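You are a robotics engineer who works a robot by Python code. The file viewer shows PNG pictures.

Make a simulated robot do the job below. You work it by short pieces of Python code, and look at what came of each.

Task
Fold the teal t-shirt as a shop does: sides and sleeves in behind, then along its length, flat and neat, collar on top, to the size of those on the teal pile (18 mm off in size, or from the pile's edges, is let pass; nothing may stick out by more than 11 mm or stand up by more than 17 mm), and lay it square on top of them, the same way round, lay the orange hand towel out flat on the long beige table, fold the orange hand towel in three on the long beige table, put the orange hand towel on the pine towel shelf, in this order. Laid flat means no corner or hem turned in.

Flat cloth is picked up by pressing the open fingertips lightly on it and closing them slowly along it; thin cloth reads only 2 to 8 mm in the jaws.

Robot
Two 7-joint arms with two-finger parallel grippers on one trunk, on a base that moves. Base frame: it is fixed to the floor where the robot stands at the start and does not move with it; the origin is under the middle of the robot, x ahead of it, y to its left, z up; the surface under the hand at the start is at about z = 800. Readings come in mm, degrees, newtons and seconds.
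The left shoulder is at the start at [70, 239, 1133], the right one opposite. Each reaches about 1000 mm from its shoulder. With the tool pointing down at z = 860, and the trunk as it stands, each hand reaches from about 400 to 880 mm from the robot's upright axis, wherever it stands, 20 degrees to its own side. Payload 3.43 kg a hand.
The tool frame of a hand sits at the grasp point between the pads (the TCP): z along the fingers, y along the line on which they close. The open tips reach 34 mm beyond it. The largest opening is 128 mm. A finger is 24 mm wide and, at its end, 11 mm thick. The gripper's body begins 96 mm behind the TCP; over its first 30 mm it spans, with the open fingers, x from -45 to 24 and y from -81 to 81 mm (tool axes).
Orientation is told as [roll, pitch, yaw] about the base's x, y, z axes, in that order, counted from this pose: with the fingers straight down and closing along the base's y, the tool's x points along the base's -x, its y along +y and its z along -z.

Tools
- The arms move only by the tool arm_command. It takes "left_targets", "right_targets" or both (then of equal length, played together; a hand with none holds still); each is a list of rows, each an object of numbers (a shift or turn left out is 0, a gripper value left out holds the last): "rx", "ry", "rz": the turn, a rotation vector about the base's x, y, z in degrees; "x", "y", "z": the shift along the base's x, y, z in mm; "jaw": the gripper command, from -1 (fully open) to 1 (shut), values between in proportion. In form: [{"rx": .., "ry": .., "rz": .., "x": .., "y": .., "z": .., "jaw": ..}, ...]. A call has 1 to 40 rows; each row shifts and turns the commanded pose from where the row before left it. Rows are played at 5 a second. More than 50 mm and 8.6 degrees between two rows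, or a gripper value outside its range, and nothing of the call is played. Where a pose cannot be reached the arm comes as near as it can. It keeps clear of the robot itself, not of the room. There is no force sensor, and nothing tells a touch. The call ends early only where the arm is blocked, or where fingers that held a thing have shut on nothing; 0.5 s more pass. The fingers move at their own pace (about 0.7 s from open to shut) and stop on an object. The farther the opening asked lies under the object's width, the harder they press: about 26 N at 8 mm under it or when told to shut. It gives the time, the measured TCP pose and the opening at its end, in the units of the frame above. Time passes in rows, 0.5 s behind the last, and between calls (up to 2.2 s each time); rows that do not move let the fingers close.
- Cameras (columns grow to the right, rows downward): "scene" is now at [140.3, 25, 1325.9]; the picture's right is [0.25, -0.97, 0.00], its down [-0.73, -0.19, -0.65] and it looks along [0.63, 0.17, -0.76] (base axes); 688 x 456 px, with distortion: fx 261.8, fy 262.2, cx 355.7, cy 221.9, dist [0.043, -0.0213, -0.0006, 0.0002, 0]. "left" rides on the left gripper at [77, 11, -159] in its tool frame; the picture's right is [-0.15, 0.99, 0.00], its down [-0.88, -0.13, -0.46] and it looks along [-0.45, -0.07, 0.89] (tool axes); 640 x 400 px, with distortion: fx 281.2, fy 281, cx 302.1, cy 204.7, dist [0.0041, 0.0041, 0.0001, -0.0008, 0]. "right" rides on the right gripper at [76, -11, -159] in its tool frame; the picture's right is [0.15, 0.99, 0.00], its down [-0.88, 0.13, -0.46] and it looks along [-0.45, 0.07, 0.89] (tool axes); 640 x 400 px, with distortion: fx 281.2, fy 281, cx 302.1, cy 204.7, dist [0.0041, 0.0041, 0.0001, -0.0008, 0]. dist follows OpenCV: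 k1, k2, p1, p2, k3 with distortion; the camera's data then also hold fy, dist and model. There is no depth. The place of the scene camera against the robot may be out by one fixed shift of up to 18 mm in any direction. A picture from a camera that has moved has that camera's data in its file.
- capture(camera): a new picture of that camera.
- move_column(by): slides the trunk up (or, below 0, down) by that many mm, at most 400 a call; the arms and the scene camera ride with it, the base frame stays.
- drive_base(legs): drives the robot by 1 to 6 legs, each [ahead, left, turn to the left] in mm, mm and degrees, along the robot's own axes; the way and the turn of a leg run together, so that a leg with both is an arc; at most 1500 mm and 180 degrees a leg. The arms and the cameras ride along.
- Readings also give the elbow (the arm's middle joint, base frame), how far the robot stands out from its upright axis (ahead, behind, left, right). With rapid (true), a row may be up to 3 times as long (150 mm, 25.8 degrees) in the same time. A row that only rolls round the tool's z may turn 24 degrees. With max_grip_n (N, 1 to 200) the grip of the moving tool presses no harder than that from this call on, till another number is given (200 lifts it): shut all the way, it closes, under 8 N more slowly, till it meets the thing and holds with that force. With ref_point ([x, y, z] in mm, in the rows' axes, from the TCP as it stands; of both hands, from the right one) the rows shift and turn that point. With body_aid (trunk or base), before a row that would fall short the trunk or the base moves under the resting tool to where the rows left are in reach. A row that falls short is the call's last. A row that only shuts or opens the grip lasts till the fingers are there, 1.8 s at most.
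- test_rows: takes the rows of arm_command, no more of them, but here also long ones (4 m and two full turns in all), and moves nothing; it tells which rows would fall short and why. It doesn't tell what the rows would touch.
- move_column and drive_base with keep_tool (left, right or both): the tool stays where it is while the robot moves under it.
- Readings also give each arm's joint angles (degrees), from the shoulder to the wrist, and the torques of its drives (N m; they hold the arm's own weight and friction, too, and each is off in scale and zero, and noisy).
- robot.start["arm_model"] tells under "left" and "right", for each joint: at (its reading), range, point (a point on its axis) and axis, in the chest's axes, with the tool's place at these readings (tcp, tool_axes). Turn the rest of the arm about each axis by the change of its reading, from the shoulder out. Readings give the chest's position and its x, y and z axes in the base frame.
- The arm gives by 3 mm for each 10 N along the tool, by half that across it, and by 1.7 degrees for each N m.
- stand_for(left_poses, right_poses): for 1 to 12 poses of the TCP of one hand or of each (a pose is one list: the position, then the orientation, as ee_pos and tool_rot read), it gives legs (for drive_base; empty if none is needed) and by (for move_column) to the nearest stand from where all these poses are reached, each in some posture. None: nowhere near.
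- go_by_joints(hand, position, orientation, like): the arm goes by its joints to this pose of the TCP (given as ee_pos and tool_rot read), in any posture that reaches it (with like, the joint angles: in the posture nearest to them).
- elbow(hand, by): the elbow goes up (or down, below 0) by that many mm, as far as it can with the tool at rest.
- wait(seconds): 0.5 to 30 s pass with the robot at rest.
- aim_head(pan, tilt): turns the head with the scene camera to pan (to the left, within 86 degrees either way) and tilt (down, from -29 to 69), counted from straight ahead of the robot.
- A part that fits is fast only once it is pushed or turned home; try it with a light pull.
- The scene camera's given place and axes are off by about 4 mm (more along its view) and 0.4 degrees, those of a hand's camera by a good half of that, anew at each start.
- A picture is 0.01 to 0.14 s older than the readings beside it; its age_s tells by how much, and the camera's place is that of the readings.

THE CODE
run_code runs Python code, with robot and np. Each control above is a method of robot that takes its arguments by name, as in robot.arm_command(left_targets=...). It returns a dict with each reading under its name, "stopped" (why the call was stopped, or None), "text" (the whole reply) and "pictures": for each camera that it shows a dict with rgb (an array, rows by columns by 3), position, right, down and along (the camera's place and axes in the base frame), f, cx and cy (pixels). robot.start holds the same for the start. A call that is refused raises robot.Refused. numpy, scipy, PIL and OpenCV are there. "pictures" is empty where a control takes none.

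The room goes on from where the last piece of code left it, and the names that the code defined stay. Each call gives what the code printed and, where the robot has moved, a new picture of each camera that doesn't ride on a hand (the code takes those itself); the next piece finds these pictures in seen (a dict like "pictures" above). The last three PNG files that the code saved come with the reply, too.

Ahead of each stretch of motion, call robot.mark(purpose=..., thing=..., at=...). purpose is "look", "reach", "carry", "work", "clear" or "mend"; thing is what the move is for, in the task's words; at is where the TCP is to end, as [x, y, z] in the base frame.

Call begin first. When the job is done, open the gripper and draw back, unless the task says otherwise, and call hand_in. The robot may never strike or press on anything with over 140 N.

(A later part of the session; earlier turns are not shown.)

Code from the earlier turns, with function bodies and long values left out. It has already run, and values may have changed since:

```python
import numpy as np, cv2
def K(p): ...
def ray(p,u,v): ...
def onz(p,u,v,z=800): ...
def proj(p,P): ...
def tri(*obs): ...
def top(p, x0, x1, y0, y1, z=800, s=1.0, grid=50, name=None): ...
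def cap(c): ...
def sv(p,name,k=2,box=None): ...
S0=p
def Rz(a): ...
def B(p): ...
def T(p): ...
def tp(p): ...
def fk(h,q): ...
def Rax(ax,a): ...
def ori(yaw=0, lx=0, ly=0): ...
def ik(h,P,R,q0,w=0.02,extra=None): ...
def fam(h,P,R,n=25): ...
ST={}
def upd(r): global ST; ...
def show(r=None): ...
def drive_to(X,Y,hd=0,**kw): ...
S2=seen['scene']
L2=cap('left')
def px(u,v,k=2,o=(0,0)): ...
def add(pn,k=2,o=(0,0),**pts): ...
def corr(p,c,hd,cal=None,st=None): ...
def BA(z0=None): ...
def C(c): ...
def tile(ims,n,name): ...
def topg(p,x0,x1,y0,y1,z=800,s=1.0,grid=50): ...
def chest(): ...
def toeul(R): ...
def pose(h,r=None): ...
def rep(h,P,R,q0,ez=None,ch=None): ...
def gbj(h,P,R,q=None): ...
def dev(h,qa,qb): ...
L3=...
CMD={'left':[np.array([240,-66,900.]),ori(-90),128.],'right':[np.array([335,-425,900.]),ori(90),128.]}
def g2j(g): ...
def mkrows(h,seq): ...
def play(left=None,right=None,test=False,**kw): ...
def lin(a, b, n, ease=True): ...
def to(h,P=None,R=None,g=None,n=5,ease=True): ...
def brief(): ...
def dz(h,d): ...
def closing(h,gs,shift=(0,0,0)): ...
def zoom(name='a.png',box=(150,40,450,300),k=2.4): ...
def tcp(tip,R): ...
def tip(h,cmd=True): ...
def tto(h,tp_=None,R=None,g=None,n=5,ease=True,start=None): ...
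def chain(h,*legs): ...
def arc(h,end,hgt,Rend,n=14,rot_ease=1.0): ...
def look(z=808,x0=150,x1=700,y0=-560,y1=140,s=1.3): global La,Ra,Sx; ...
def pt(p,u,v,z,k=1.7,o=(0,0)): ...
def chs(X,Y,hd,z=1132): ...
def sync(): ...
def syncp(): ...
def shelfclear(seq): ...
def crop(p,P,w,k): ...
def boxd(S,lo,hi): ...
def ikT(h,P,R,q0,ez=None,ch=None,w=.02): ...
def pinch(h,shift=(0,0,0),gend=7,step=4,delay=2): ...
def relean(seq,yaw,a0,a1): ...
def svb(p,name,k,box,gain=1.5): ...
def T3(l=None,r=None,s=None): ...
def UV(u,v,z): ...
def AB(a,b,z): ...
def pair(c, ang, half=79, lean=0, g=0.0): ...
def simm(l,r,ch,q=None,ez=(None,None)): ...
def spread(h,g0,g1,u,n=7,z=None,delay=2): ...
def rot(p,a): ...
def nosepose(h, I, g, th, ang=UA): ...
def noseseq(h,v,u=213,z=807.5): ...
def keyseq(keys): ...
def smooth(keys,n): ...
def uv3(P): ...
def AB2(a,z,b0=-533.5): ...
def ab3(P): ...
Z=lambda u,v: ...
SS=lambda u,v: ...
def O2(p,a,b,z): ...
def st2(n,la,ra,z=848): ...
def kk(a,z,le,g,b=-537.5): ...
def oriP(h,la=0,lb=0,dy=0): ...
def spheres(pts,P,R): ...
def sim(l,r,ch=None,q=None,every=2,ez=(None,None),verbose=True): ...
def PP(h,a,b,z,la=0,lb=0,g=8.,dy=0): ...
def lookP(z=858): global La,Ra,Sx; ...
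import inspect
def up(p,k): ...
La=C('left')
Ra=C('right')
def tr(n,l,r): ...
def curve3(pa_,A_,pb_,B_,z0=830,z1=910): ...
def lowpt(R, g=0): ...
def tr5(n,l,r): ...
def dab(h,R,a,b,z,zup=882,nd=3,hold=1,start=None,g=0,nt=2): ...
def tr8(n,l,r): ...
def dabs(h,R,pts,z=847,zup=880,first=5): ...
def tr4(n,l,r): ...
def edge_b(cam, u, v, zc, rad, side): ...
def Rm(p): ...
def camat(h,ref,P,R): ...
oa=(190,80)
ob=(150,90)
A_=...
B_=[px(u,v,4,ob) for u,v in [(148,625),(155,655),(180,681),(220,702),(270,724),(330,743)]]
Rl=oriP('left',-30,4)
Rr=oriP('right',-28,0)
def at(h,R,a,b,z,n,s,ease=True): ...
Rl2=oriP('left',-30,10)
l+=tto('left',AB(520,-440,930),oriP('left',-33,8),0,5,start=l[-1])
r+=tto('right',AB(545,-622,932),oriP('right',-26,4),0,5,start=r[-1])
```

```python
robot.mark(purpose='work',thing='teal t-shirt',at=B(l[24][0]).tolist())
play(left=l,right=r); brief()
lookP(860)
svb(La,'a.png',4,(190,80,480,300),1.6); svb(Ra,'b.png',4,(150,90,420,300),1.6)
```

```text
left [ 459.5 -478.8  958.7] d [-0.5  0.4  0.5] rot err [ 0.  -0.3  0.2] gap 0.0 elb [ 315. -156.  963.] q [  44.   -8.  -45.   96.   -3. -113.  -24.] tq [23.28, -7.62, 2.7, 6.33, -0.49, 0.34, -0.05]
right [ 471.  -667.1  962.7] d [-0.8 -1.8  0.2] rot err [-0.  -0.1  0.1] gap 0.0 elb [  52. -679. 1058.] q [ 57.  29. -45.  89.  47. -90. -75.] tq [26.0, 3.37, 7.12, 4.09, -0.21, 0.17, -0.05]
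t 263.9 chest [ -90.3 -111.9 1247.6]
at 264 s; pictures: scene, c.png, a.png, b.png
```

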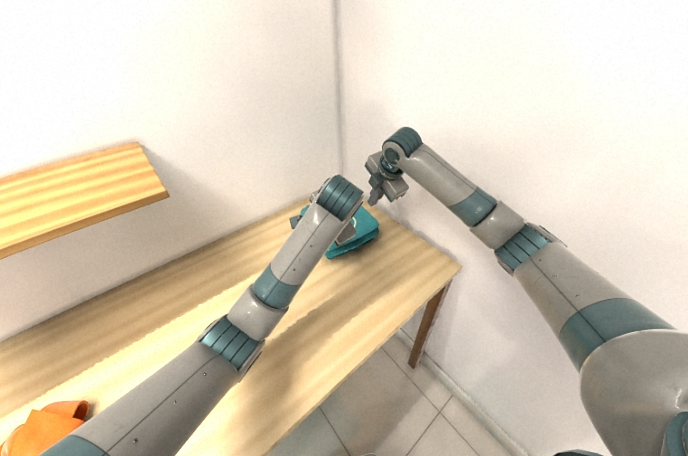

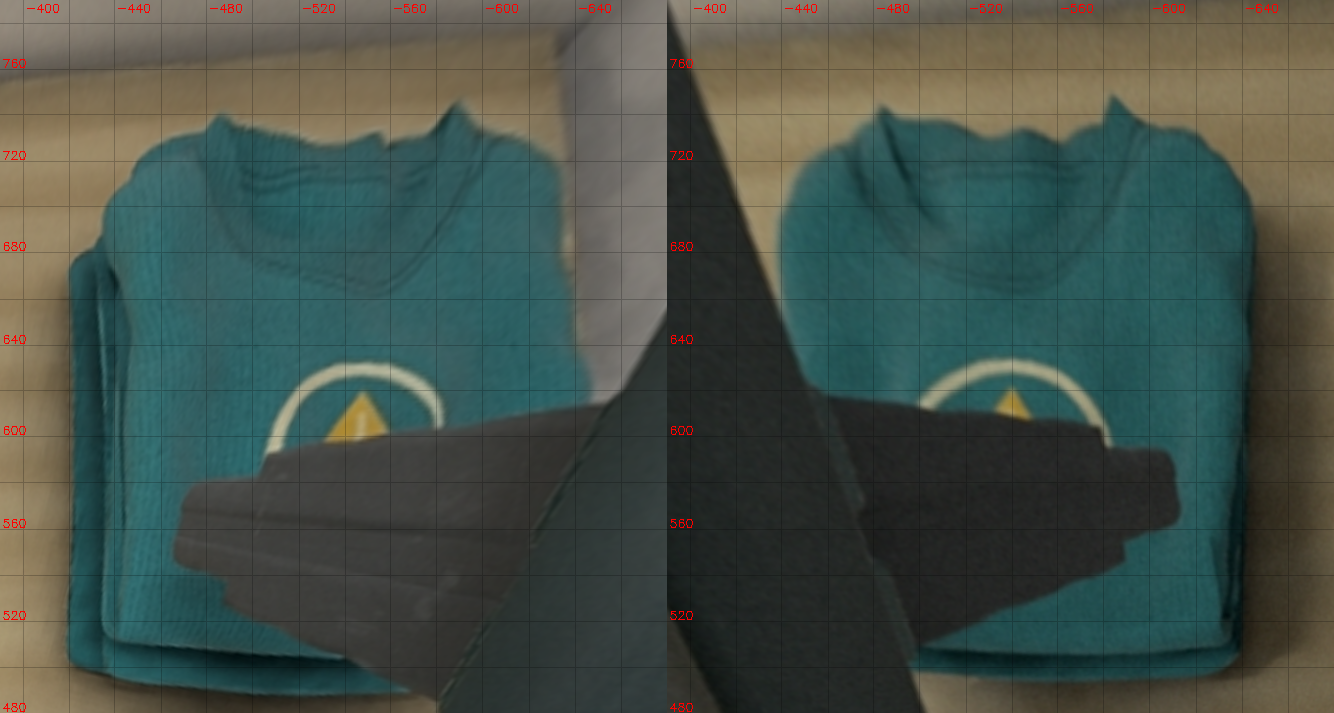

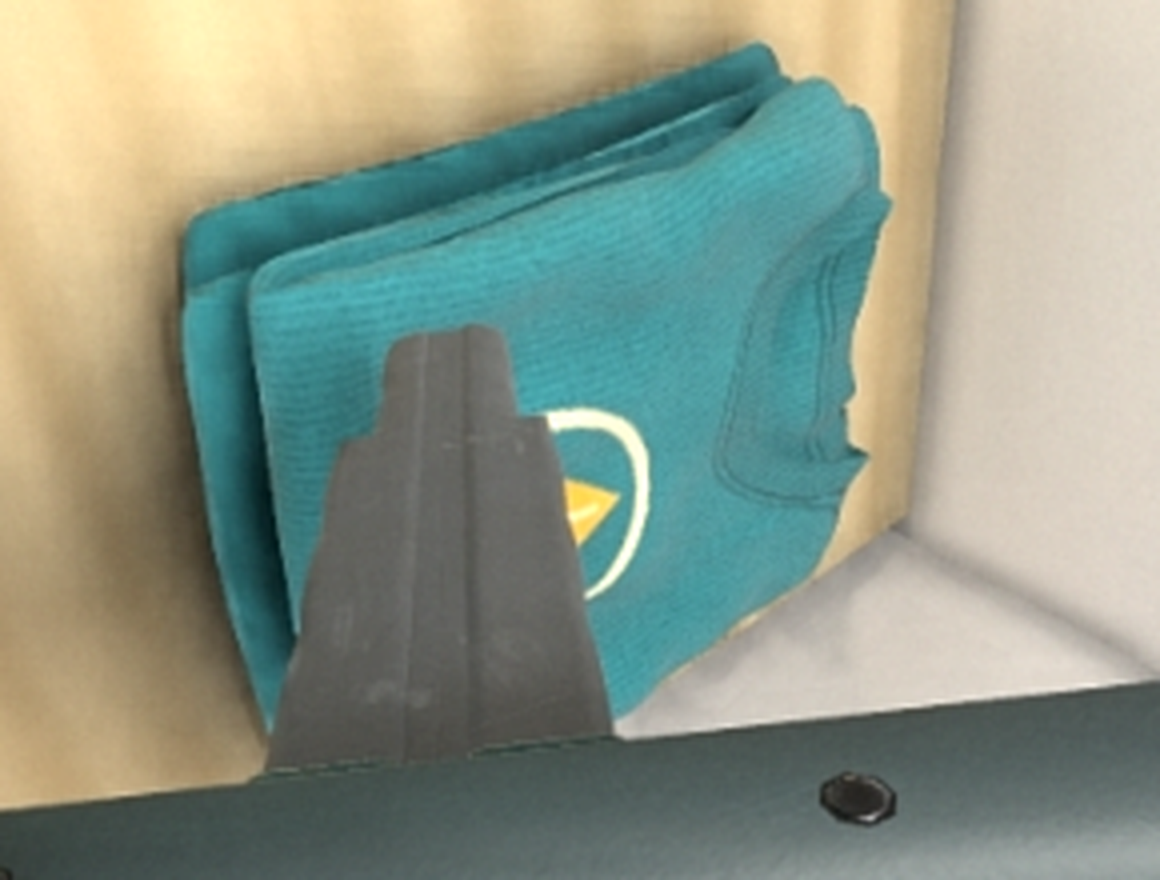

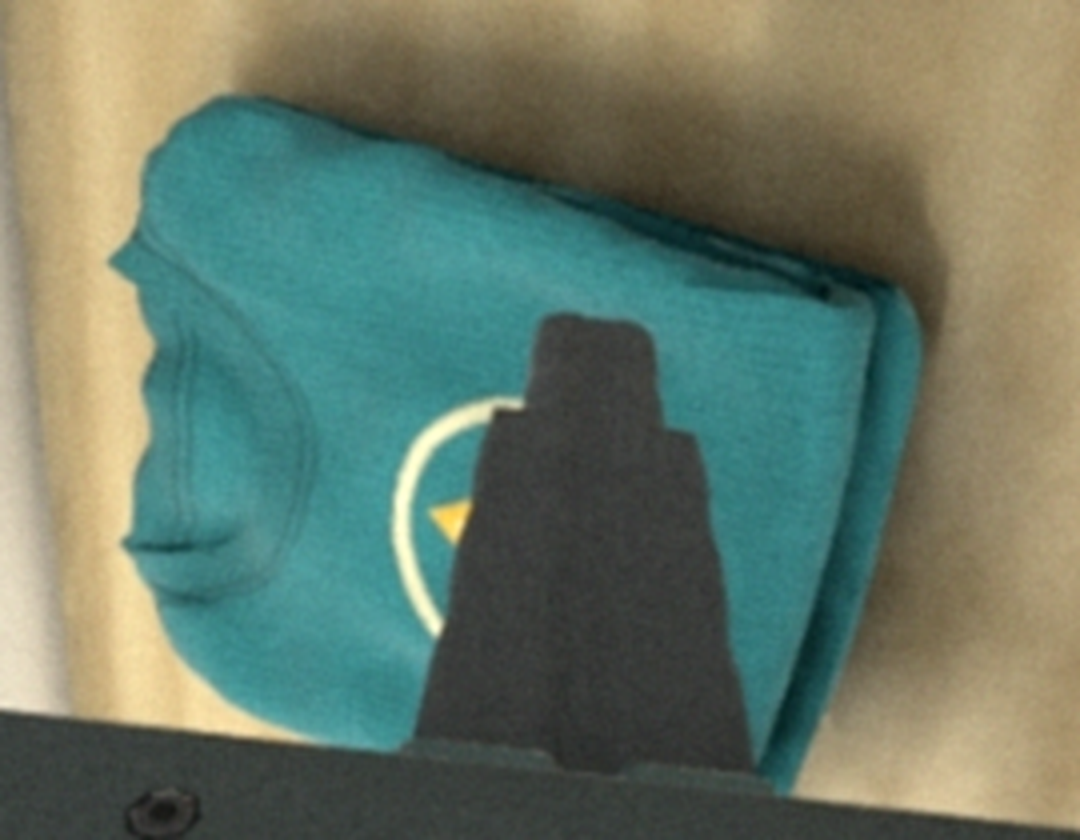

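```python
brief()
oa=(190,80); ob=(150,90)
tr4('rtip',(868,456),(106,262)); tr4('ltip',(892,203),(119,545)); tr4('leaf',(620,496),(428,513))
A_=[px(u,v,4,oa) for u,v in [(850,200),(815,232),(775,262),(755,305),(740,360),(727,420),(720,455),(730,482),(770,498),(835,500)]]
B_=[px(u,v,4,ob) for u,v in [(137,228),(165,255),(205,290),(255,345),(298,410),(311,465),(300,520),(272,570),(235,593),(195,598),(155,590)]]
curve3(La,A_,Ra,B_)
print('circle')
A_=[px(u,v,4,oa) for u,v in [(555,419),(590,417),(622,430),(638,460),(640,505),(628,552),(595,589)]]
B_=[px(u,v,4,ob) for u,v in [(520,403),(470,411),(430,436),(408,475),(400,530),(410,585),(435,630)]]
curve3(La,A_,Ra,B_)
print('right edge')
A_=[px(u,v,4,oa) for u,v in [(825,555),(810,578),(770,603),(720,640),(680,670),(650,693),(625,716)]]
B_=[px(u,v,4,ob) for u,v in [(148,160),(178,122),(220,96),(255,100),(300,116),(360,136),(440,153),(520,186),(580,206),(640,232)]]
curve3(La,A_,Ra,B_)
print('left edge')
A_=[px(u,v,4,oa) for u,v in [(865,160),(850,115),(830,85),(810,77),(785,90),(750,118),(720,145),(680,170),(620,183),(560,205),(480,233)]]
B_=[px(u,v,4,ob) for u,v in [(160,615),(178,655),(205,685),(240,711),(290,731),(350,744)]]
curve3(Ra,B_,La,A_)
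print('top L',[edge_b(La,*px(u,v,4,oa),856,4,+1).tolist() for u,v in [(270,262),(350,232),(450,207),(560,205),(620,183),(680,170),(750,118),(785,90),(810,77)]])
print('top R',[edge_b(Ra,*px(u,v,4,ob),854,4,-1).tolist() for u,v in [(220,96),(255,100),(300,116),(360,136),(440,153),(520,186),(640,215),(760,250),(850,283)]])
print('pile R',[edge_b(Ra,*px(u,v,4,ob),828,8,-1).tolist() for u,v in [(890,281),(800,255),(700,225)]])
```

```text
left [ 459.5 -478.8  958.7] d [-0.5  0.4  0.5] rot err [ 0.  -0.3  0.2] gap 0.0 elb [ 315. -156.  963.] q [  44.   -8.  -45.   96.   -3. -113.  -24.] tq [23.28, -7.62, 2.7, 6.33, -0.49, 0.34, -0.05]
right [ 471.  -667.1  962.7] d [-0.8 -1.8  0.2] rot err [-0.  -0.1  0.1] gap 0.0 elb [  52. -679. 1058.] q [ 57.  29. -45.  89.  47. -90. -75.] tq [26.0, 3.37, 7.12, 4.09, -0.21, 0.17, -0.05]
t 263.9 chest [ -90.3 -111.9 1247.6]
rtip [ 743.3 -585.5  863.2] [[1.1, -0.0], [1.4, -0.1]]
ltip [ 740.7 -484.9  861.5] [[1.2, -0.1], [1.2, -0.2]]
leaf [ 617.  -543.   865.6] [[0.9, -0.2], [1.0, -0.1]]
(402.1, 129.6) [([714.0, -476.0, 864.0], np.float64(0.1))]
(393.4, 137.6) [([699.0, -482.0, 864.0], np.float64(0.2))]
(383.4, 145.1) [([687.0, -489.0, 859.0], np.float64(0.1))]
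(378.4, 155.9) [([676.0, -500.0, 861.0], np.float64(0.0))]
(374.6, 169.6) [([668.0, -515.0, 864.0], np.float64(0.0))]
(371.4, 184.6) [([679.0, -549.0, 849.0], np.float64(0.0)), ([663.0, -535.0, 864.0], np.float64(0.1))]
(369.6, 193.4) []
(372.1, 200.1) [([654.0, -551.0, 874.0], np.float64(0.0)), ([652.0, -549.0, 876.0], np.float64(0.0))]
(382.1, 204.1) [([684.0, -576.0, 866.0], np.float64(0.2)), ([640.0, -535.0, 904.0], np.float64(0.1))]
(398.4, 204.6) [([722.0, -595.0, 865.0], np.float64(0.1))]
circle
(328.4, 184.4) []
(337.1, 183.9) []
(345.1, 187.1) [([642.0, -543.0, 836.0], np.float64(0.0)), ([612.0, -514.0, 872.0], np.float64(0.1))]
(349.1, 194.6) [([635.0, -544.0, 852.0], np.float64(0.0)), ([613.0, -522.0, 877.0], np.float64(0.1))]
(349.6, 205.9) [([627.0, -554.0, 862.0], np.float64(0.0)), ([603.0, -528.0, 888.0], np.float64(0.1))]
(346.6, 217.6) [([619.0, -567.0, 864.0], np.float64(0.0))]
(338.4, 226.9) [([607.0, -578.0, 862.0], np.float64(0.2))]
right edge
(395.9, 218.4) [([725.0, -626.0, 860.0], np.float64(0.2))]
(392.1, 224.1) [([718.0, -634.0, 860.0], np.float64(0.1))]
(382.1, 230.4) [([703.0, -642.0, 854.0], np.float64(0.2))]
(369.6, 239.6) [([672.0, -642.0, 857.0], np.float64(0.1))]
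(359.6, 247.1) [([648.0, -642.0, 860.0], np.float64(0.0))]
(352.1, 252.9) [([632.0, -642.0, 861.0], np.float64(0.3))]
(345.9, 258.6) [([617.0, -642.0, 864.0], np.float64(0.3))]
left edge
(189.6, 243.4) []
(194.1, 253.4) [([711.0, -454.0, 866.0], np.float64(0.0))]
(200.9, 260.9) [([706.0, -439.0, 858.0], np.float64(0.0))]
(209.6, 267.4) [([689.0, -436.0, 858.0], np.float64(0.0))]
(222.1, 272.4) [([665.0, -441.0, 862.0], np.float64(0.0))]
(237.1, 275.6) [([641.0, -447.0, 862.0], np.float64(0.2))]
top L [[520.3, -436.7, 23.0], [541.9, -436.1, 22.9], [570.4, -438.3, 23.4], [604.9, -447.9, 25.3], [625.9, -447.7, 25.3], [648.2, -450.2, 25.8], [675.4, -442.3, 24.2], [689.4, -437.7, 23.2], [699.8, -436.3, 23.0]]
top R [[710.1, -641.8, 10.6], [697.2, -643.2, 10.3], [681.1, -641.9, 10.5], [660.2, -640.5, 10.8], [634.0, -641.4, 10.7], [608.7, -638.1, 11.3], [573.8, -638.5, 11.3], [541.3, -637.5, 11.5], [518.0, -635.2, 11.9]]
pile R [[513.2, -632.7, 11.4], [537.7, -633.5, 11.2], [566.5, -634.8, 11.0]]
at 264 s; pictures: none, as the robot has not moved
```

```python
print(ST['text'][:2500])
print([k for k in ST.keys()])
```

```text
time_s: 263.9
left_ee_pos: [616.3, -246.2, 958.7]
left_tool_rot: [33.5, -7.5, -72.9]
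left_finger_gap: 0.0
left_joint angles: [44.4, -8.1, -44.6, 95.8, -2.7, -112.9, -23.6]
left_joint torques: [23.28, -7.62, 2.7, 6.33, -0.49, 0.34, -0.05]
left_elbow: [351.0, -12.0, 963.0]
right_ee_pos: [704.5, -412.9, 962.7]
right_tool_rot: [-26.1, 3.9, 108.4]
right_finger_gap: 0.0
right_joint angles: [57.0, 29.3, -44.6, 89.4, 46.7, -89.7, -74.8]
right_joint torques: [26.0, 3.37, 7.12, 4.09, -0.21, 0.17, -0.05]
right_elbow: [328.0, -597.0, 1058.0]
left joints allow a turn about the tool's z of: [210.0, -30.0]
right joints allow a turn about the tool's z of: [270.0, -110.0]
trunk travel left (down, up): [-728.0, 212.0]
robot x, y, heading: [-41.5, -135.7, -4.3]
stands out: [790.0, 300.0, 300.0, 520.0]
chest position: [-36.0, -139.2, 1247.6]
chest axes: [[0.9968, -0.0798, -0.0044], [0.0798, 0.9968, 0.0014], [0.0043, -0.0017, 1.0]]
head pan, tilt: [-12.0, 41.9]
['stopped', 'text', 'time_s', 'left_ee_pos', 'left_tool_rot', 'left_finger_gap', 'left_joint angles', 'left_joint torques', 'left_elbow', 'right_ee_pos', 'right_tool_rot', 'right_finger_gap', 'right_joint angles', 'right_joint torques', 'right_elbow', "left joints allow a turn about the tool's z of", "right joints allow a turn about the tool's z of", 'trunk travel left (down, up)', 'robot x, y, heading', 'stands out', 'chest position', 'chest axes', 'head pan, tilt', 'pictures']
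at 264 s; pictures: none, as the robot has not moved
```

```python
for k in ['S0','S1','S2','L0','L2','L3','L4']:
    p=globals()[k]; print(k,np.round(proj(p,B([420,240,815]))))
svb(S0,'a.png',6,(170,130,350,300),1.0)
svb(L3,'b.png',2,(0,0,640,400),1.3)
svb(L2,'c.png',2,(0,0,640,400),1.3)
```

```text
S0 [[198. 300.]]
S1 [[-10000. -10000.]]
S2 [[156. 265.]]
L0 [[255.  65.]]
L2 [[278. 202.]]
L3 [[-10000. -10000.]]
L4 [[-10000. -10000.]]
at 264 s; pictures: a.png, b.png, c.png
```

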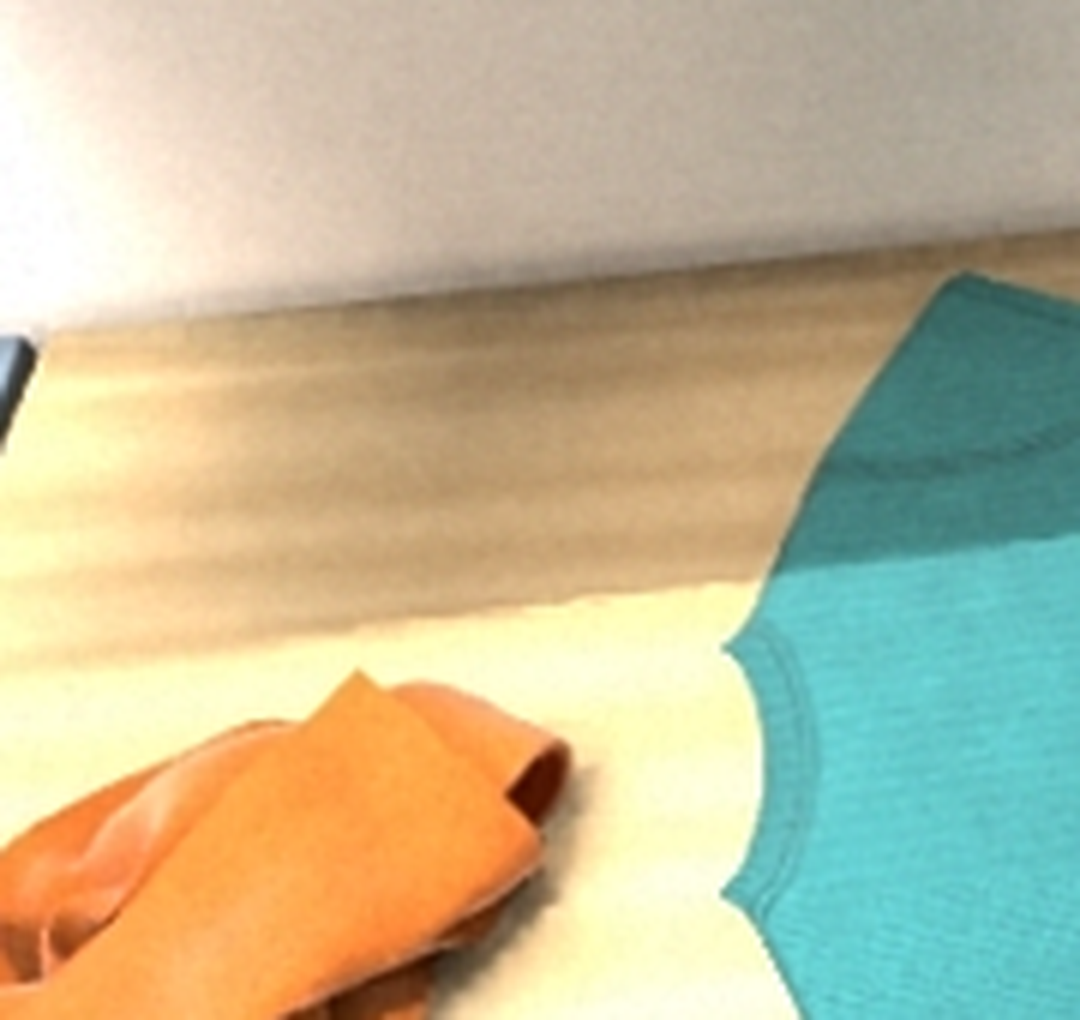

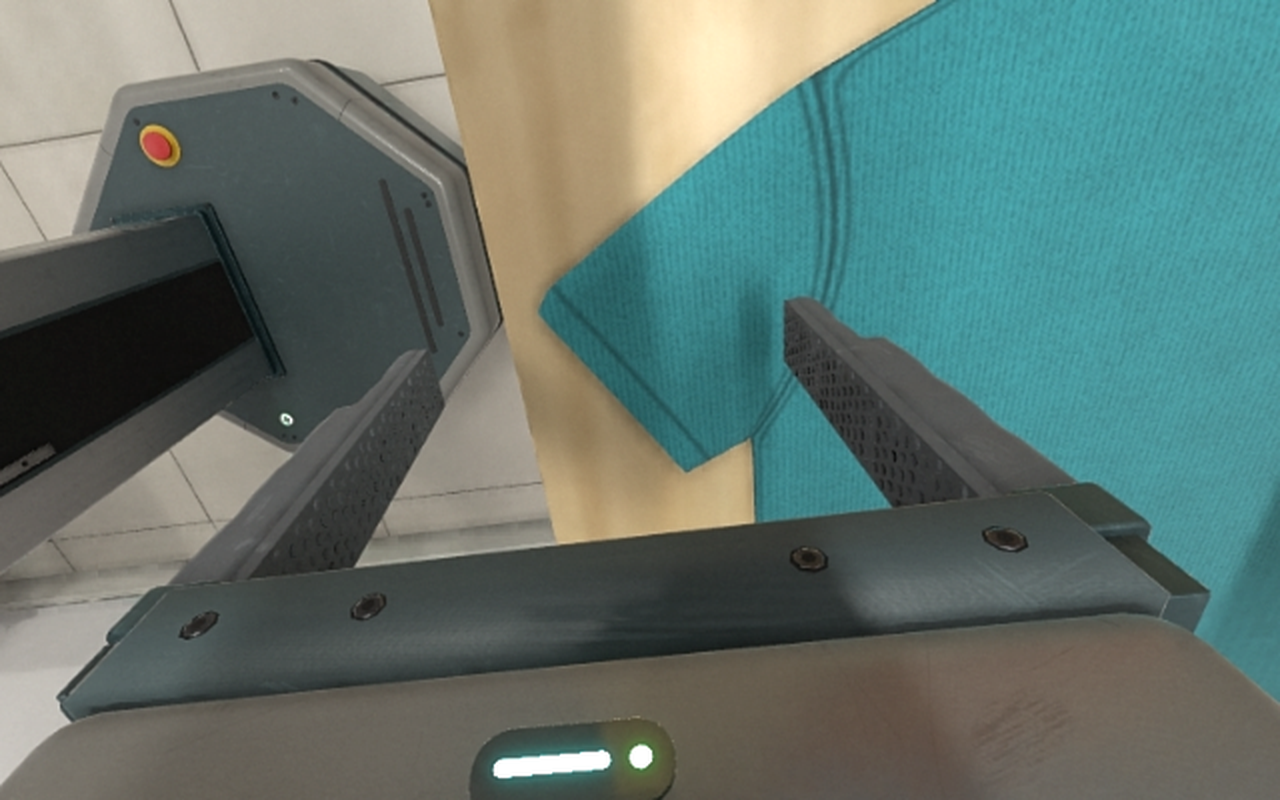

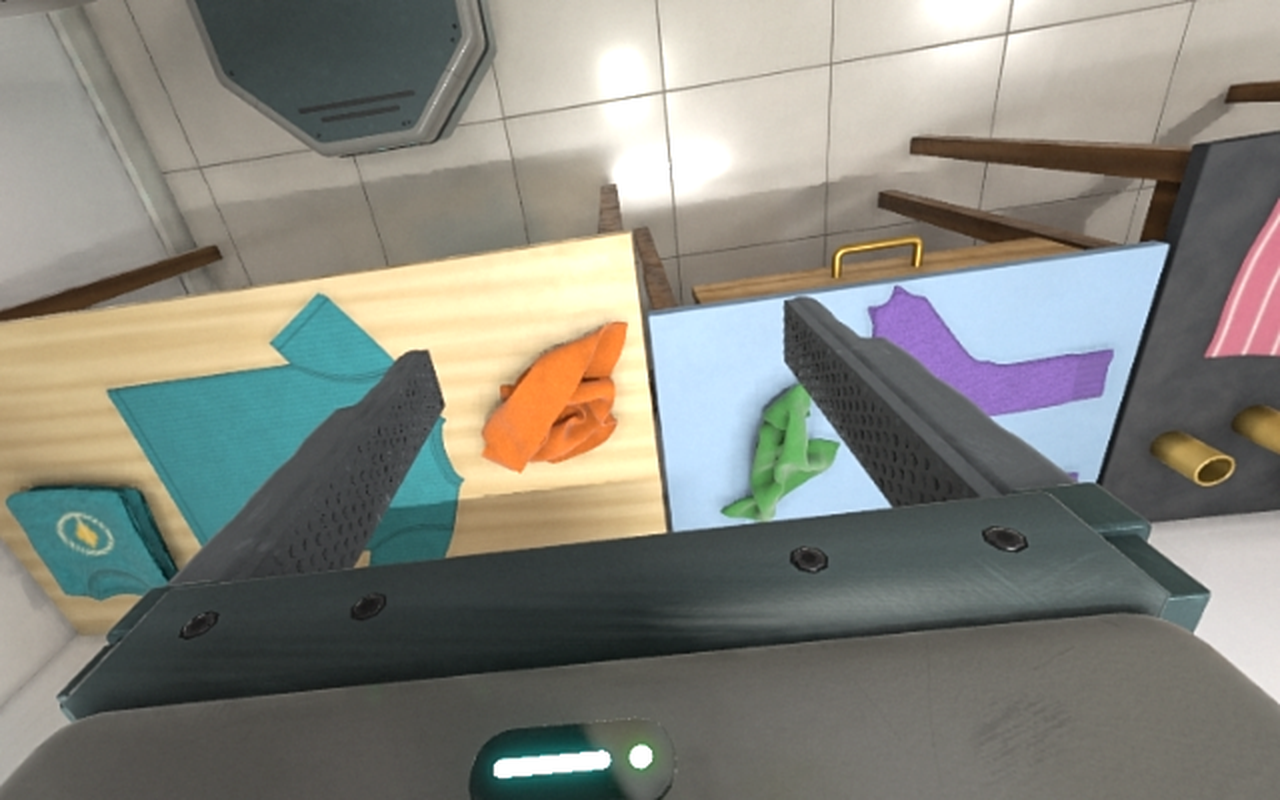

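```python
svb(S0,'a.png',6,(100,225,280,385),1.0)
svb(L2,'b.png',10,(228,145,328,250),1.2)
svb(S2,'c.png',8,(80,205,230,335),1.0)
```

```text
at 264 s; pictures: a.png, b.png, c.png
```

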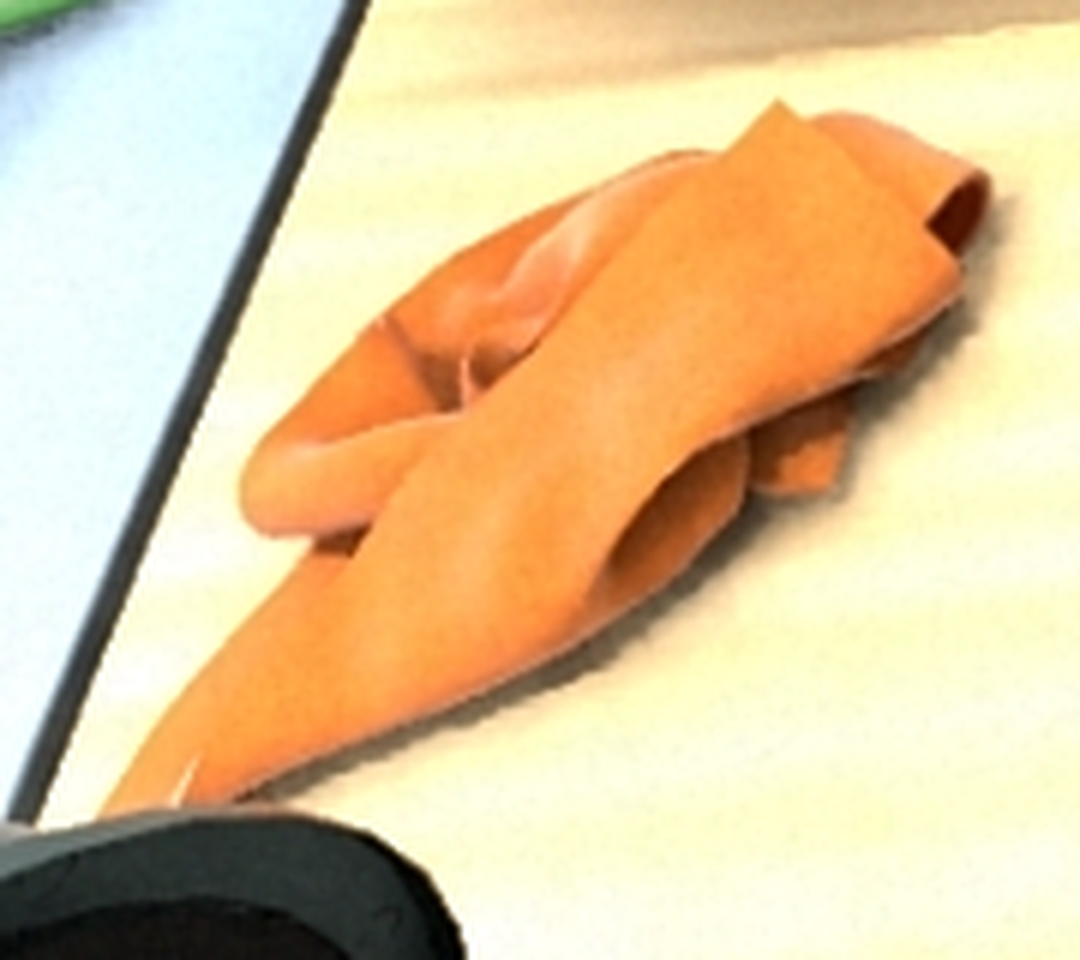

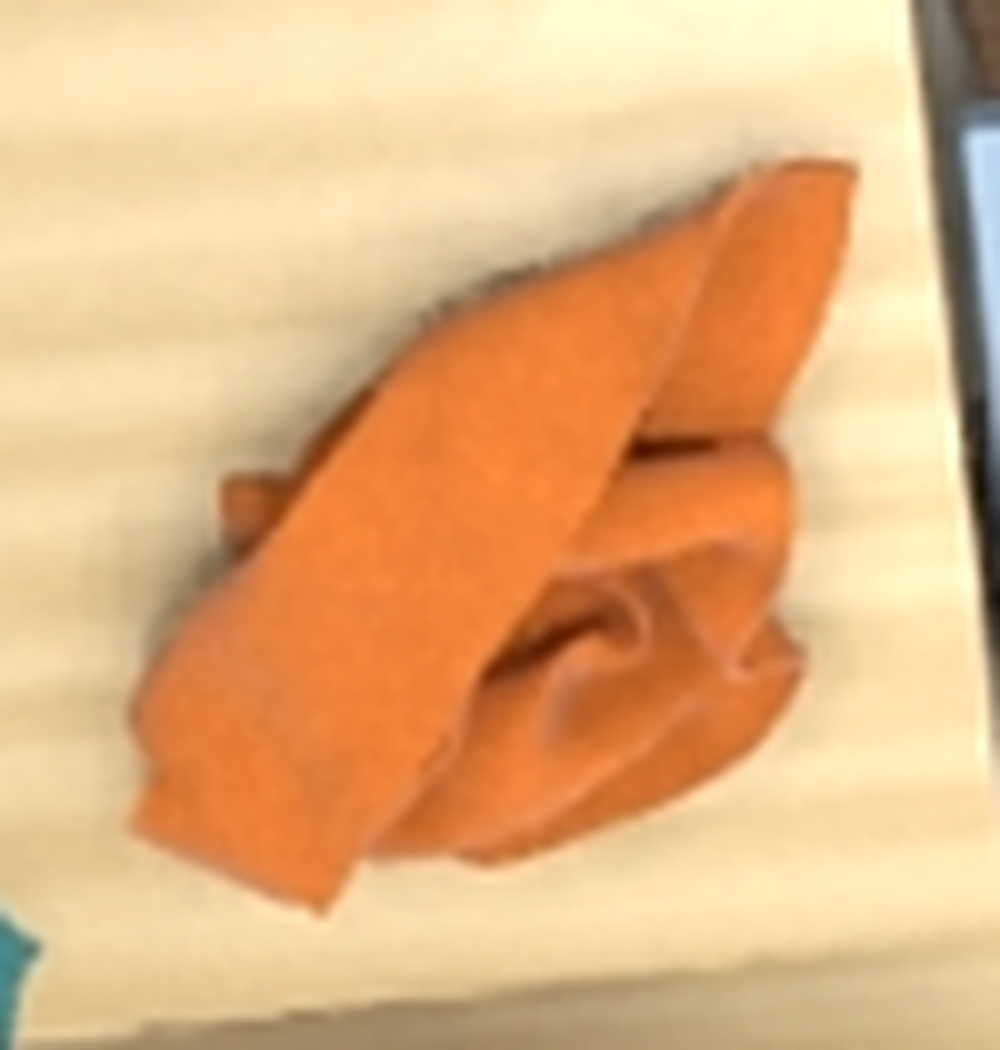

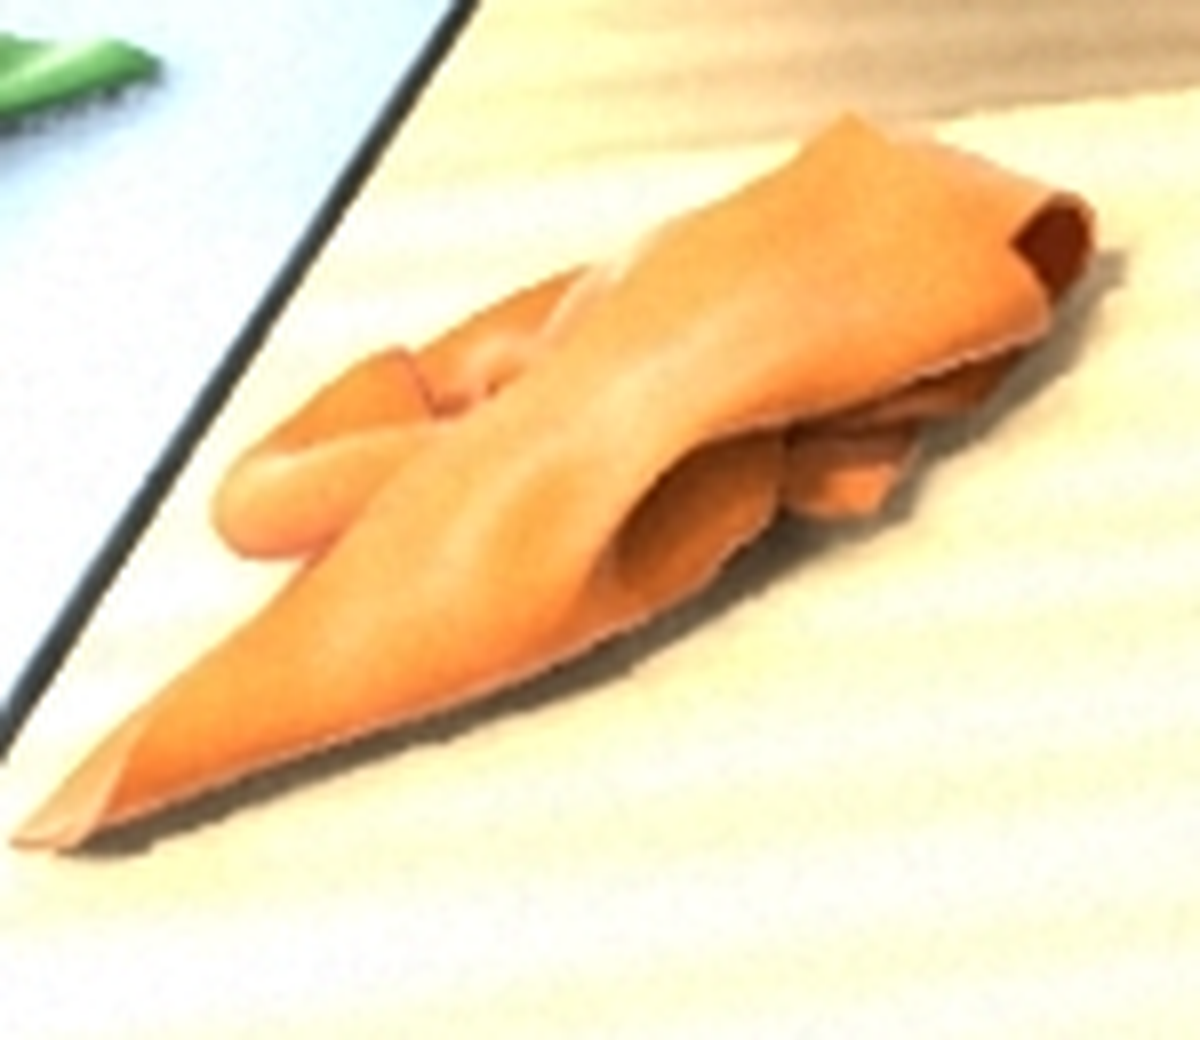

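```python
def triB(*o):
    out=tri(*o); return np.round(T(out[0]),1), np.round(out[1],1).tolist()
print('A',triB((S0,*px(778,99,6,(100,225))),(L2,*px(325,917,10,(228,145))),(S2,*px(851,112,8,(80,205)))))
print('B',triB((L2,*px(857,168,10,(228,145))),(S2,*px(10,843,8,(80,205)))))
print('roll end',triB((S0,*px(985,175,6,(100,225))),(L2,*px(130,828,10,(228,145))),(S2,*px(1085,205,8,(80,205)))))
print('small',triB((S0,*px(836,488,6,(100,225))),(L2,*px(224,480,10,(228,145))),(S2,*px(880,510,8,(80,205)))))
hd=-28.7
def rel(x,y,z,X=-94,Y=-106,hd=-28.7):
    c,s=np.cos(np.radians(hd)),np.sin(np.radians(hd)); return np.array([X+c*x-s*y,Y+s*x+c*y,z])
l=chain('left',dict(tp_=rel(430,215,975),R=ori(hd,0,0),g=45,n=14))
r=chain('right',dict(tp_=rel(450,-120,975),R=ori(hd+10,0,0),g=45,n=14))
sim(l,r)
print(play(left=l,right=r,test=True))
```

```text
A (array([507.5, 171.5, 875.6]), [[0.0, 2.4], [-0.8, 3.2], [-1.1, 1.8]])
B (array([316.9, 361. , 809.2]), [[-0.8, 2.8], [-2.8, 3.9]])
roll end (array([488.1, 109. , 840.2]), [[0.1, 2.4], [-0.7, 3.0], [-1.0, 1.5]])
small (array([388.1, 158.6, 813.7]), [[-0.4, 3.0], [-0.5, 3.5], [-1.0, 2.0]])
0  l q[44, -8, -43, 97, -3, -115, -23] e0 el[315, -155, 959] r q[56, 29, -44, 91, 45, -92, -69] e0 el[56, -679, 1051] rw/bw/shelf/arms/table [55, 310, 203, 98, 84]
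2  l q[31, -23, -23, 104, -30, -115, -44] e4 el[196, -202, 930] r q[54, 27, -43, 98, 43, -101, -53] e0 el[57, -670, 1038] rw/bw/shelf/arms/table [66, 332, 200, 85, 55]
4  l q[25, -23, -20, 114, -34, -115, -42] e33 el[166, -184, 907] r q[52, 24, -40, 106, 41, -114, -33] e0 el[66, -650, 1019] rw/bw/shelf/arms/table [86, 336, 161, 76, 34]
6  l q[19, -23, -17, 124, -39, -115, -40] e63 el[135, -165, 888] r q[60, 29, -53, 113, 55, -115, 2] e0 el[66, -681, 1066] rw/bw/shelf/arms/table [55, 339, 113, 80, 28]
8  l q[14, -23, -14, 134, -43, -115, -37] e91 el[108, -149, 875] r q[65, 30, -61, 118, 67, -115, 34] e0 el[73, -694, 1100] rw/bw/shelf/arms/table [42, 342, 88, 100, 36]
10  l q[10, -23, -11, 141, -46, -115, -35] e114 el[88, -136, 868] r q[67, 30, -63, 124, 76, -115, 59] e0 el[78, -695, 1111] rw/bw/shelf/arms/table [41, 347, 90, 131, 46]
12  l q[9, -23, -8, 144, -49, -115, -33] e131 el[82, -130, 865] r q[67, 29, -63, 128, 82, -115, 78] e0 el[81, -692, 1108] rw/bw/shelf/arms/table [44, 351, 93, 159, 47]
13  l q[9, -23, -6, 144, -50, -115, -33] e137 el[84, -130, 865] r q[67, 29, -62, 129, 83, -115, 83] e0 el[82, -690, 1107] rw/bw/shelf/arms/table [46, 352, 95, 157, 46]
every row is in reach
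{'stopped': None, 'text': 'every row is in reach', 'every row is in reach': '', 'pictures': {}}
at 264 s; pictures: scene
```

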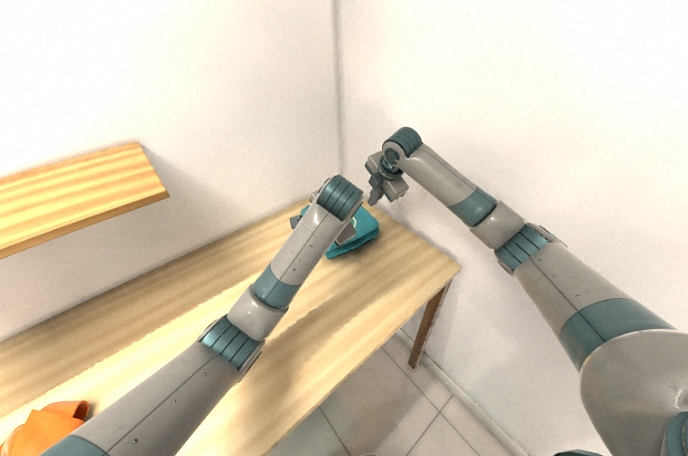

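```python
print(ST['left_joint angles'],ST['right_joint angles'])
for h in ('left','right'):
    print(h,[ (j['range']) for j in robot.start['arm_model'][h]['joints']] if 'joints' in robot.start['arm_model'][h] else robot.start['arm_model'][h].keys() if isinstance(robot.start['arm_model'][h],dict) else '')
ch=chs(-110,130,0,1180)
qL=[20,40,-60,100,60,-70,-30]
def P_(t,R): return tcp(np.array(t,float),R)
for n,h,t,R,q0,ez in [
 ('B','left',(330,345,803),ori(-180,0,20),[10,30,-40,100,40,-60,-120],None),
 ('B','left',(330,345,803),ori(-180,0,20),[10,30,-40,100,40,-60,120],None),
 ('B','left',(330,345,803),ori(-180,0,20),[40,50,-60,100,60,-60,0],1100),
 ('A','right',(500,171,870),ori(0,0,-45),[40,50,-60,100,60,-60,0],1050),
 ]:
    print(n,end=' '); o=rep(h,P_(t,R),R,np.array(q0,float),ez=ez,ch=ch); print(o)
```

```text
[44.4, -8.1, -44.6, 95.8, -2.7, -112.9, -23.6] [57.0, 29.3, -44.6, 89.4, 46.7, -89.7, -74.8]
left dict_keys(['at', 'range', 'point', 'axis', 'slides', 'tcp', 'tool_axes'])
right dict_keys(['at', 'range', 'point', 'axis', 'slides', 'tcp', 'tool_axes'])
B left [330. 357. 835.] q [  30.   51.  -36.  130.   75.  -94. -121.] err 0.0 elb [131. 689. 949.] wr [ 330.  437. 1057.]
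[  30.34815911   50.93699305  -35.97893628  129.74446859   74.99874496
  -94.0316719  -120.74229042]
B left [330. 357. 835.] q [  -0.   -8.   17.  140.   19. -115.  172.] err 110.6 elb [ -4. 320. 755.] wr [228. 420. 979.]
[-3.53836455e-02 -7.77691443e+00  1.65617567e+01  1.39539028e+02
  1.91936735e+01 -1.15000000e+02  1.72000000e+02]
B left [330. 357. 835.] q [  68.   63.  -86.  130.   81.  -66. -115.] err 0.0 elb [ 173.  734. 1100.] wr [ 330.  437. 1057.]
[  68.13846253   62.77978246  -86.25881632  129.74702881   80.62042988
  -65.94755627 -114.63372102]
A right [500. 147. 894.] q [ 69.  32. -78.  98.  95. -54.  57.] err 0.0 elb [ 323. -308. 1050.] wr [ 500.  -20. 1061.]
[ 68.95514666  31.52175893 -77.51183002  97.67348075  95.36867983
 -53.915356    56.76666516]
at 264 s; pictures: none, as the robot has not moved
```

```python
import types
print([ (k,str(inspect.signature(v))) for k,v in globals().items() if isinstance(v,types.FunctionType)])
print(robot.start['arm_model']['left']['range'], robot.start['arm_model']['right']['range'])
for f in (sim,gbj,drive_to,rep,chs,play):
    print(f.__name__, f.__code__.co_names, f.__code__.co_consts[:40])
```

```text
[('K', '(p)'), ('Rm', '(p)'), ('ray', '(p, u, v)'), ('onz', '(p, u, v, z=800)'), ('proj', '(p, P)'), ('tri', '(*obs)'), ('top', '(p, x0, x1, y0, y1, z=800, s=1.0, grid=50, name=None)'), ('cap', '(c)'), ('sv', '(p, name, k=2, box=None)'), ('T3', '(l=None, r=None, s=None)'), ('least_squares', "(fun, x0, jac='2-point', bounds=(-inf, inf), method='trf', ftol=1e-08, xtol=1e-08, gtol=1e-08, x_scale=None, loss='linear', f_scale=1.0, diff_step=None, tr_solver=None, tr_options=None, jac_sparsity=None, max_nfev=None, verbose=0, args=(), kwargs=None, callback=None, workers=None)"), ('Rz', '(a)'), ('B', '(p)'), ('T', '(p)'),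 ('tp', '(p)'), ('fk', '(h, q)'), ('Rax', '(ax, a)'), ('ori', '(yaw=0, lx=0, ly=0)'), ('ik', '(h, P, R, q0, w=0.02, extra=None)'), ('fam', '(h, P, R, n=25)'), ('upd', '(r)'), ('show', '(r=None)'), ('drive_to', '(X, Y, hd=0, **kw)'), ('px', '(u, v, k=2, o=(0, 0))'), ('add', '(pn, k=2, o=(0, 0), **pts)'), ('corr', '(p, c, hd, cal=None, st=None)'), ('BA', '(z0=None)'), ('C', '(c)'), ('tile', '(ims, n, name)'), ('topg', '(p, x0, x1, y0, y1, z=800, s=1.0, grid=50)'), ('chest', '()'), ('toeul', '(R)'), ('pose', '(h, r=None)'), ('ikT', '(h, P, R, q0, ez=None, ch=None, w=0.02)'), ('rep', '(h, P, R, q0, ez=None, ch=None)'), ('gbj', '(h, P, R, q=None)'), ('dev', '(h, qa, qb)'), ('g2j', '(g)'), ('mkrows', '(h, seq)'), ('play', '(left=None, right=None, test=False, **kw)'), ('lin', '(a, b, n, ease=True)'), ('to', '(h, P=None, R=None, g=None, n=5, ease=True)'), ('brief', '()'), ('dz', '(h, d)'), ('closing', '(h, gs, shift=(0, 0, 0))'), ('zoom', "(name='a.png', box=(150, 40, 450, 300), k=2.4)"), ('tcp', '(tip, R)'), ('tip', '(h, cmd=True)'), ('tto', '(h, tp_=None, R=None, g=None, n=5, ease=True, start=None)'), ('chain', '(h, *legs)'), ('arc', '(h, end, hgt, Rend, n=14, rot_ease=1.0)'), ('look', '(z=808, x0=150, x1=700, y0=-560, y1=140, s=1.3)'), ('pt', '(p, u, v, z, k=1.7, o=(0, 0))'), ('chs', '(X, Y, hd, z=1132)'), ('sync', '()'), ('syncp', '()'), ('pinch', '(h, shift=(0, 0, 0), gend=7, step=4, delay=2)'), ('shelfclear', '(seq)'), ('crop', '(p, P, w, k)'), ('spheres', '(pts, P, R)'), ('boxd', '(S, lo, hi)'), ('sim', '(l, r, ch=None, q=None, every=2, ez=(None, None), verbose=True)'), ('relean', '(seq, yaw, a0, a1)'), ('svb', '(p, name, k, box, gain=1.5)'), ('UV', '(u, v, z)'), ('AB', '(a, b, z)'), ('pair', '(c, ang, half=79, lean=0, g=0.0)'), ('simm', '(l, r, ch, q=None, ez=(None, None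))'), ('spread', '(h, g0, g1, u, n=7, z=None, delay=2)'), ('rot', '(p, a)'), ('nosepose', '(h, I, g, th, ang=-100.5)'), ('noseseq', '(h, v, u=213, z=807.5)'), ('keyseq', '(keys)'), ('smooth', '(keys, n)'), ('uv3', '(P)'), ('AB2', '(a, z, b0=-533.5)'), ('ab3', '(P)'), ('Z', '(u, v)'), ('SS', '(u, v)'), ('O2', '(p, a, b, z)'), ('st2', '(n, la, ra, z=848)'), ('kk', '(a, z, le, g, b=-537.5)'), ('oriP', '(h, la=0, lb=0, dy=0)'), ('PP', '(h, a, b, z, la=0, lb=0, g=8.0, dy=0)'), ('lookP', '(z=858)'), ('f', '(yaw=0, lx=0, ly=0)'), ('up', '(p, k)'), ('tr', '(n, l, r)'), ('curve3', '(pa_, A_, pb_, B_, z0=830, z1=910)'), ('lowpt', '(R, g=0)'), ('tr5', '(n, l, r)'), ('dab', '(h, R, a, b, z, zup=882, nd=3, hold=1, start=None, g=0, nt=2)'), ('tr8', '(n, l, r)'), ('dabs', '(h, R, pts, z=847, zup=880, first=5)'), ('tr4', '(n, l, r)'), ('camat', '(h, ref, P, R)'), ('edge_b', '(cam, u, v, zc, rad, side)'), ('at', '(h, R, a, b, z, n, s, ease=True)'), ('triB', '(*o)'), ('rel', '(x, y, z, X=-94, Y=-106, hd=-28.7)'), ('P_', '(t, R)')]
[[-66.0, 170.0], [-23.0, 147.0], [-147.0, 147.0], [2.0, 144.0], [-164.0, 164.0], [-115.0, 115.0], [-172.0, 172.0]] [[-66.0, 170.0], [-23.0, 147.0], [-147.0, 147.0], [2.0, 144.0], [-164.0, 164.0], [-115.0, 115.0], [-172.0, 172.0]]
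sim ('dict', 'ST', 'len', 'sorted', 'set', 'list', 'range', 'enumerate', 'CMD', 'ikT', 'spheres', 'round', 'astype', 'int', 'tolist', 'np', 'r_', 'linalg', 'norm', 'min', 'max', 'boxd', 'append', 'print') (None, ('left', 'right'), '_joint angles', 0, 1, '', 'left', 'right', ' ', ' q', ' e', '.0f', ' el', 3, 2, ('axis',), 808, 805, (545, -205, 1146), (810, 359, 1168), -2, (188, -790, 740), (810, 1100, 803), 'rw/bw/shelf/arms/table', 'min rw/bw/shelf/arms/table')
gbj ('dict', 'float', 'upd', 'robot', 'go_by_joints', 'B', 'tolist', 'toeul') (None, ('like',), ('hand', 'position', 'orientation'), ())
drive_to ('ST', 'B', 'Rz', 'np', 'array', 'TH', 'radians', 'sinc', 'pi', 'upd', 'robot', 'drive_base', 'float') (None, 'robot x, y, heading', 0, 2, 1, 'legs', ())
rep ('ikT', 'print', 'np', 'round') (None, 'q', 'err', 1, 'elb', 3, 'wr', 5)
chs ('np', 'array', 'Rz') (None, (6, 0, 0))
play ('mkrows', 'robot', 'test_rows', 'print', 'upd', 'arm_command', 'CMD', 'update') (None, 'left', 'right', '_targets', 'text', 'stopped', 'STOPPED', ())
at 264 s; pictures: none, as the robot has not moved
```

```python
q=np.array(ST['left_joint angles'])
o=fk('left',q); print(len(o),[np.shape(x) for x in o]); print(np.round(o[0]),np.round(o[2]))
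o=ikT('left',CMD['left'][0],CMD['left'][1],q); print(len(o),[np.shape(x) for x in o]); print(o)
print(chest(), chs(-110,130,0,1180))
S=spheres(o[2],CMD['left'][0],CMD['left'][1]); print(np.round(S))
```

```text
3 [(3,), (3, 3), (7, 3)]
[ 658.  -56. -284.] [[  68.  162.    1.]
 [  68.  238.    1.]
 [ 157.  220.  -90.]
 [ 379.  155. -283.]
 [ 443.   75. -236.]
 [ 527.  -80.  -90.]
 [ 557.  -75. -135.]]
3 [(7,), (), (7, 3)]
(array([  44.40033309,   -7.97956978,  -44.26623058,   95.37488717,
         -2.22815611, -112.46215781,  -23.87673409]), np.float64(0.00011040435505341174), array([[  47.22565068,   -3.32705596, 1248.22836   ],
       [  84.10085648,   63.24081573, 1248.43806699],
       [ 153.3570224 ,    4.79466233, 1157.17091823],
       [ 316.519352  , -158.37448116,  962.87918621],
       [ 334.51829837, -259.18271159, 1009.56520258],
       [ 335.26514349, -436.68289098, 1153.99607811],
       [ 364.32371942, -446.64800185, 1108.37348335]]))
(array([ -90.28874842, -111.89540611, 1247.6       ]), array([[ 0.87480374,  0.48445505,  0.00321366],
       [-0.48445505,  0.87480374, -0.00332451],
       [-0.0044    ,  0.0014    ,  1.        ]])) (array([-104.,  130., 1180.]), array([[1., 0., 0.],
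       [0., 1., 0.],
       [0., 0., 1.]]))
[[ 154.    4. 1156.   68.]
 [ 190.  -27. 1108.   68.]
 [ 227.  -57. 1060.   68.]
 [ 263.  -88. 1012.   68.]
 [ 299. -119.  965.   68.]
 [ 317. -158.  963.   72.]
 [ 335. -437. 1154.   41.]
 [ 335. -407. 1130.   43.]
 [ 335. -377. 1105.   44.]
 [ 335. -347. 1081.   46.]
 [ 335. -316. 1056.   48.]
 [ 335. -286. 1032.   50.]
 [ 335. -256. 1007.   52.]
 [ 334. -226.  983.   53.]
 [ 334. -196.  958.   55.]
 [ 365. -447. 1108.   36.]
 [ 398. -468. 1055.   36.]
 [ 437. -471. 1077.   36.]
 [ 362. -467. 1028.   36.]
 [ 378. -400. 1091.   16.]
 [ 384. -373. 1082.   24.]
 [ 428. -468. 1008.   18.]
 [ 460. -479.  958.   14.]]
at 264 s; pictures: none, as the robot has not moved
```

```python
def fkT(h,q,ch=None):
    c,M=ch if ch is not None else chest(); P,R,pts=fk(h,np.array(q,float)); return c+M@P, M@R, c+pts@M.T
def clear(S):
    return dict(rw=np.min(S[:,1]-S[:,3]+808), bw=np.min(805-S[:,0]-S[:,3]), shelf=boxd(S,(545,-205,1146),(810,359,1168)), table=boxd(S[:-2],(188,-790,740),(810,1100,803)))
def jsim(h,qa,qb,ch=None,n=8):
    for t in np.linspace(0,1,n+1):
        P,R,pts=fkT(h,np.array(qa)*(1-t)+np.array(qb)*t,ch); S=spheres(pts,P,R)
        print(np.round(P+34*R[:,2]),np.round(pts[3]),{k:int(np.min(v)) for k,v in clear(S).items()})
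Rl=ori(hd-90,0,0); Pl=tcp(rel(420,200,975),Rl)
ql=rep('left',Pl,Rl,np.array([60,40,-70,120,60,-90,-30.]),ez=1130)
jsim('left',ST['left_joint angles'],ql)
Rr=ori(hd+20,-8,0); r=chain('right',dict(tp_=rel(470,-130,975),R=Rr,g=45,n=13))
sim(None,r,every=3)
```

```text
left [ 370. -132. 1009.] q [  66.   45.  -60.  138.   87. -110.   -2.] err 0.0 elb [ 485.  164. 1130.] wr [ 370. -132. 1245.]
[ 476. -485.  932.] [ 316. -159.  963.] {'rw': 301, 'bw': 333, 'shelf': 204, 'table': 87}
[ 483. -466.  941.] [ 354. -125.  973.] {'rw': 327, 'bw': 322, 'shelf': 163, 'table': 97}
[ 483. -440.  949.] [389. -89. 987.] {'rw': 356, 'bw': 314, 'shelf': 126, 'table': 111}
[ 477. -407.  956.] [ 420.  -50. 1005.] {'rw': 388, 'bw': 311, 'shelf': 97, 'table': 130}
[ 465. -367.  960.] [ 445.   -9. 1027.] {'rw': 425, 'bw': 286, 'shelf': 73, 'table': 151}
[ 448. -318.  963.] [ 464.   33. 1051.] {'rw': 465, 'bw': 267, 'shelf': 48, 'table': 175}
[ 427. -262.  965.] [ 478.   76. 1076.] {'rw': 509, 'bw': 254, 'shelf': 24, 'table': 201}
[ 401. -199.  969.] [ 485.  120. 1103.] {'rw': 558, 'bw': 247, 'shelf': 0, 'table': 228}
[ 370. -132.  975.] [ 485.  164. 1130.] {'rw': 609, 'bw': 247, 'shelf': -11, 'table': 255}
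0  r q[56, 29, -44, 91, 46, -92, -69] e0 el[55, -680, 1051] rw/bw/shelf/arms/table [54, 311, 203, 89, 88]
3  r q[52, 27, -40, 103, 43, -106, -44] e0 el[54, -664, 1026] rw/bw/shelf/arms/table [72, 331, 203, 30, 88]
6  r q[55, 29, -47, 116, 53, -115, -1] e0 el[51, -677, 1043] rw/bw/shelf/arms/table [59, 331, 203, 0, 88]
9  r q[61, 32, -55, 126, 68, -115, 43] e0 el[52, -696, 1078] rw/bw/shelf/arms/table [40, 331, 203, -11, 88]
12  r q[62, 31, -57, 133, 75, -115, 68] e0 el[56, -697, 1084] rw/bw/shelf/arms/table [39, 331, 203, 5, 88]
at 264 s; pictures: none, as the robot has not moved
```

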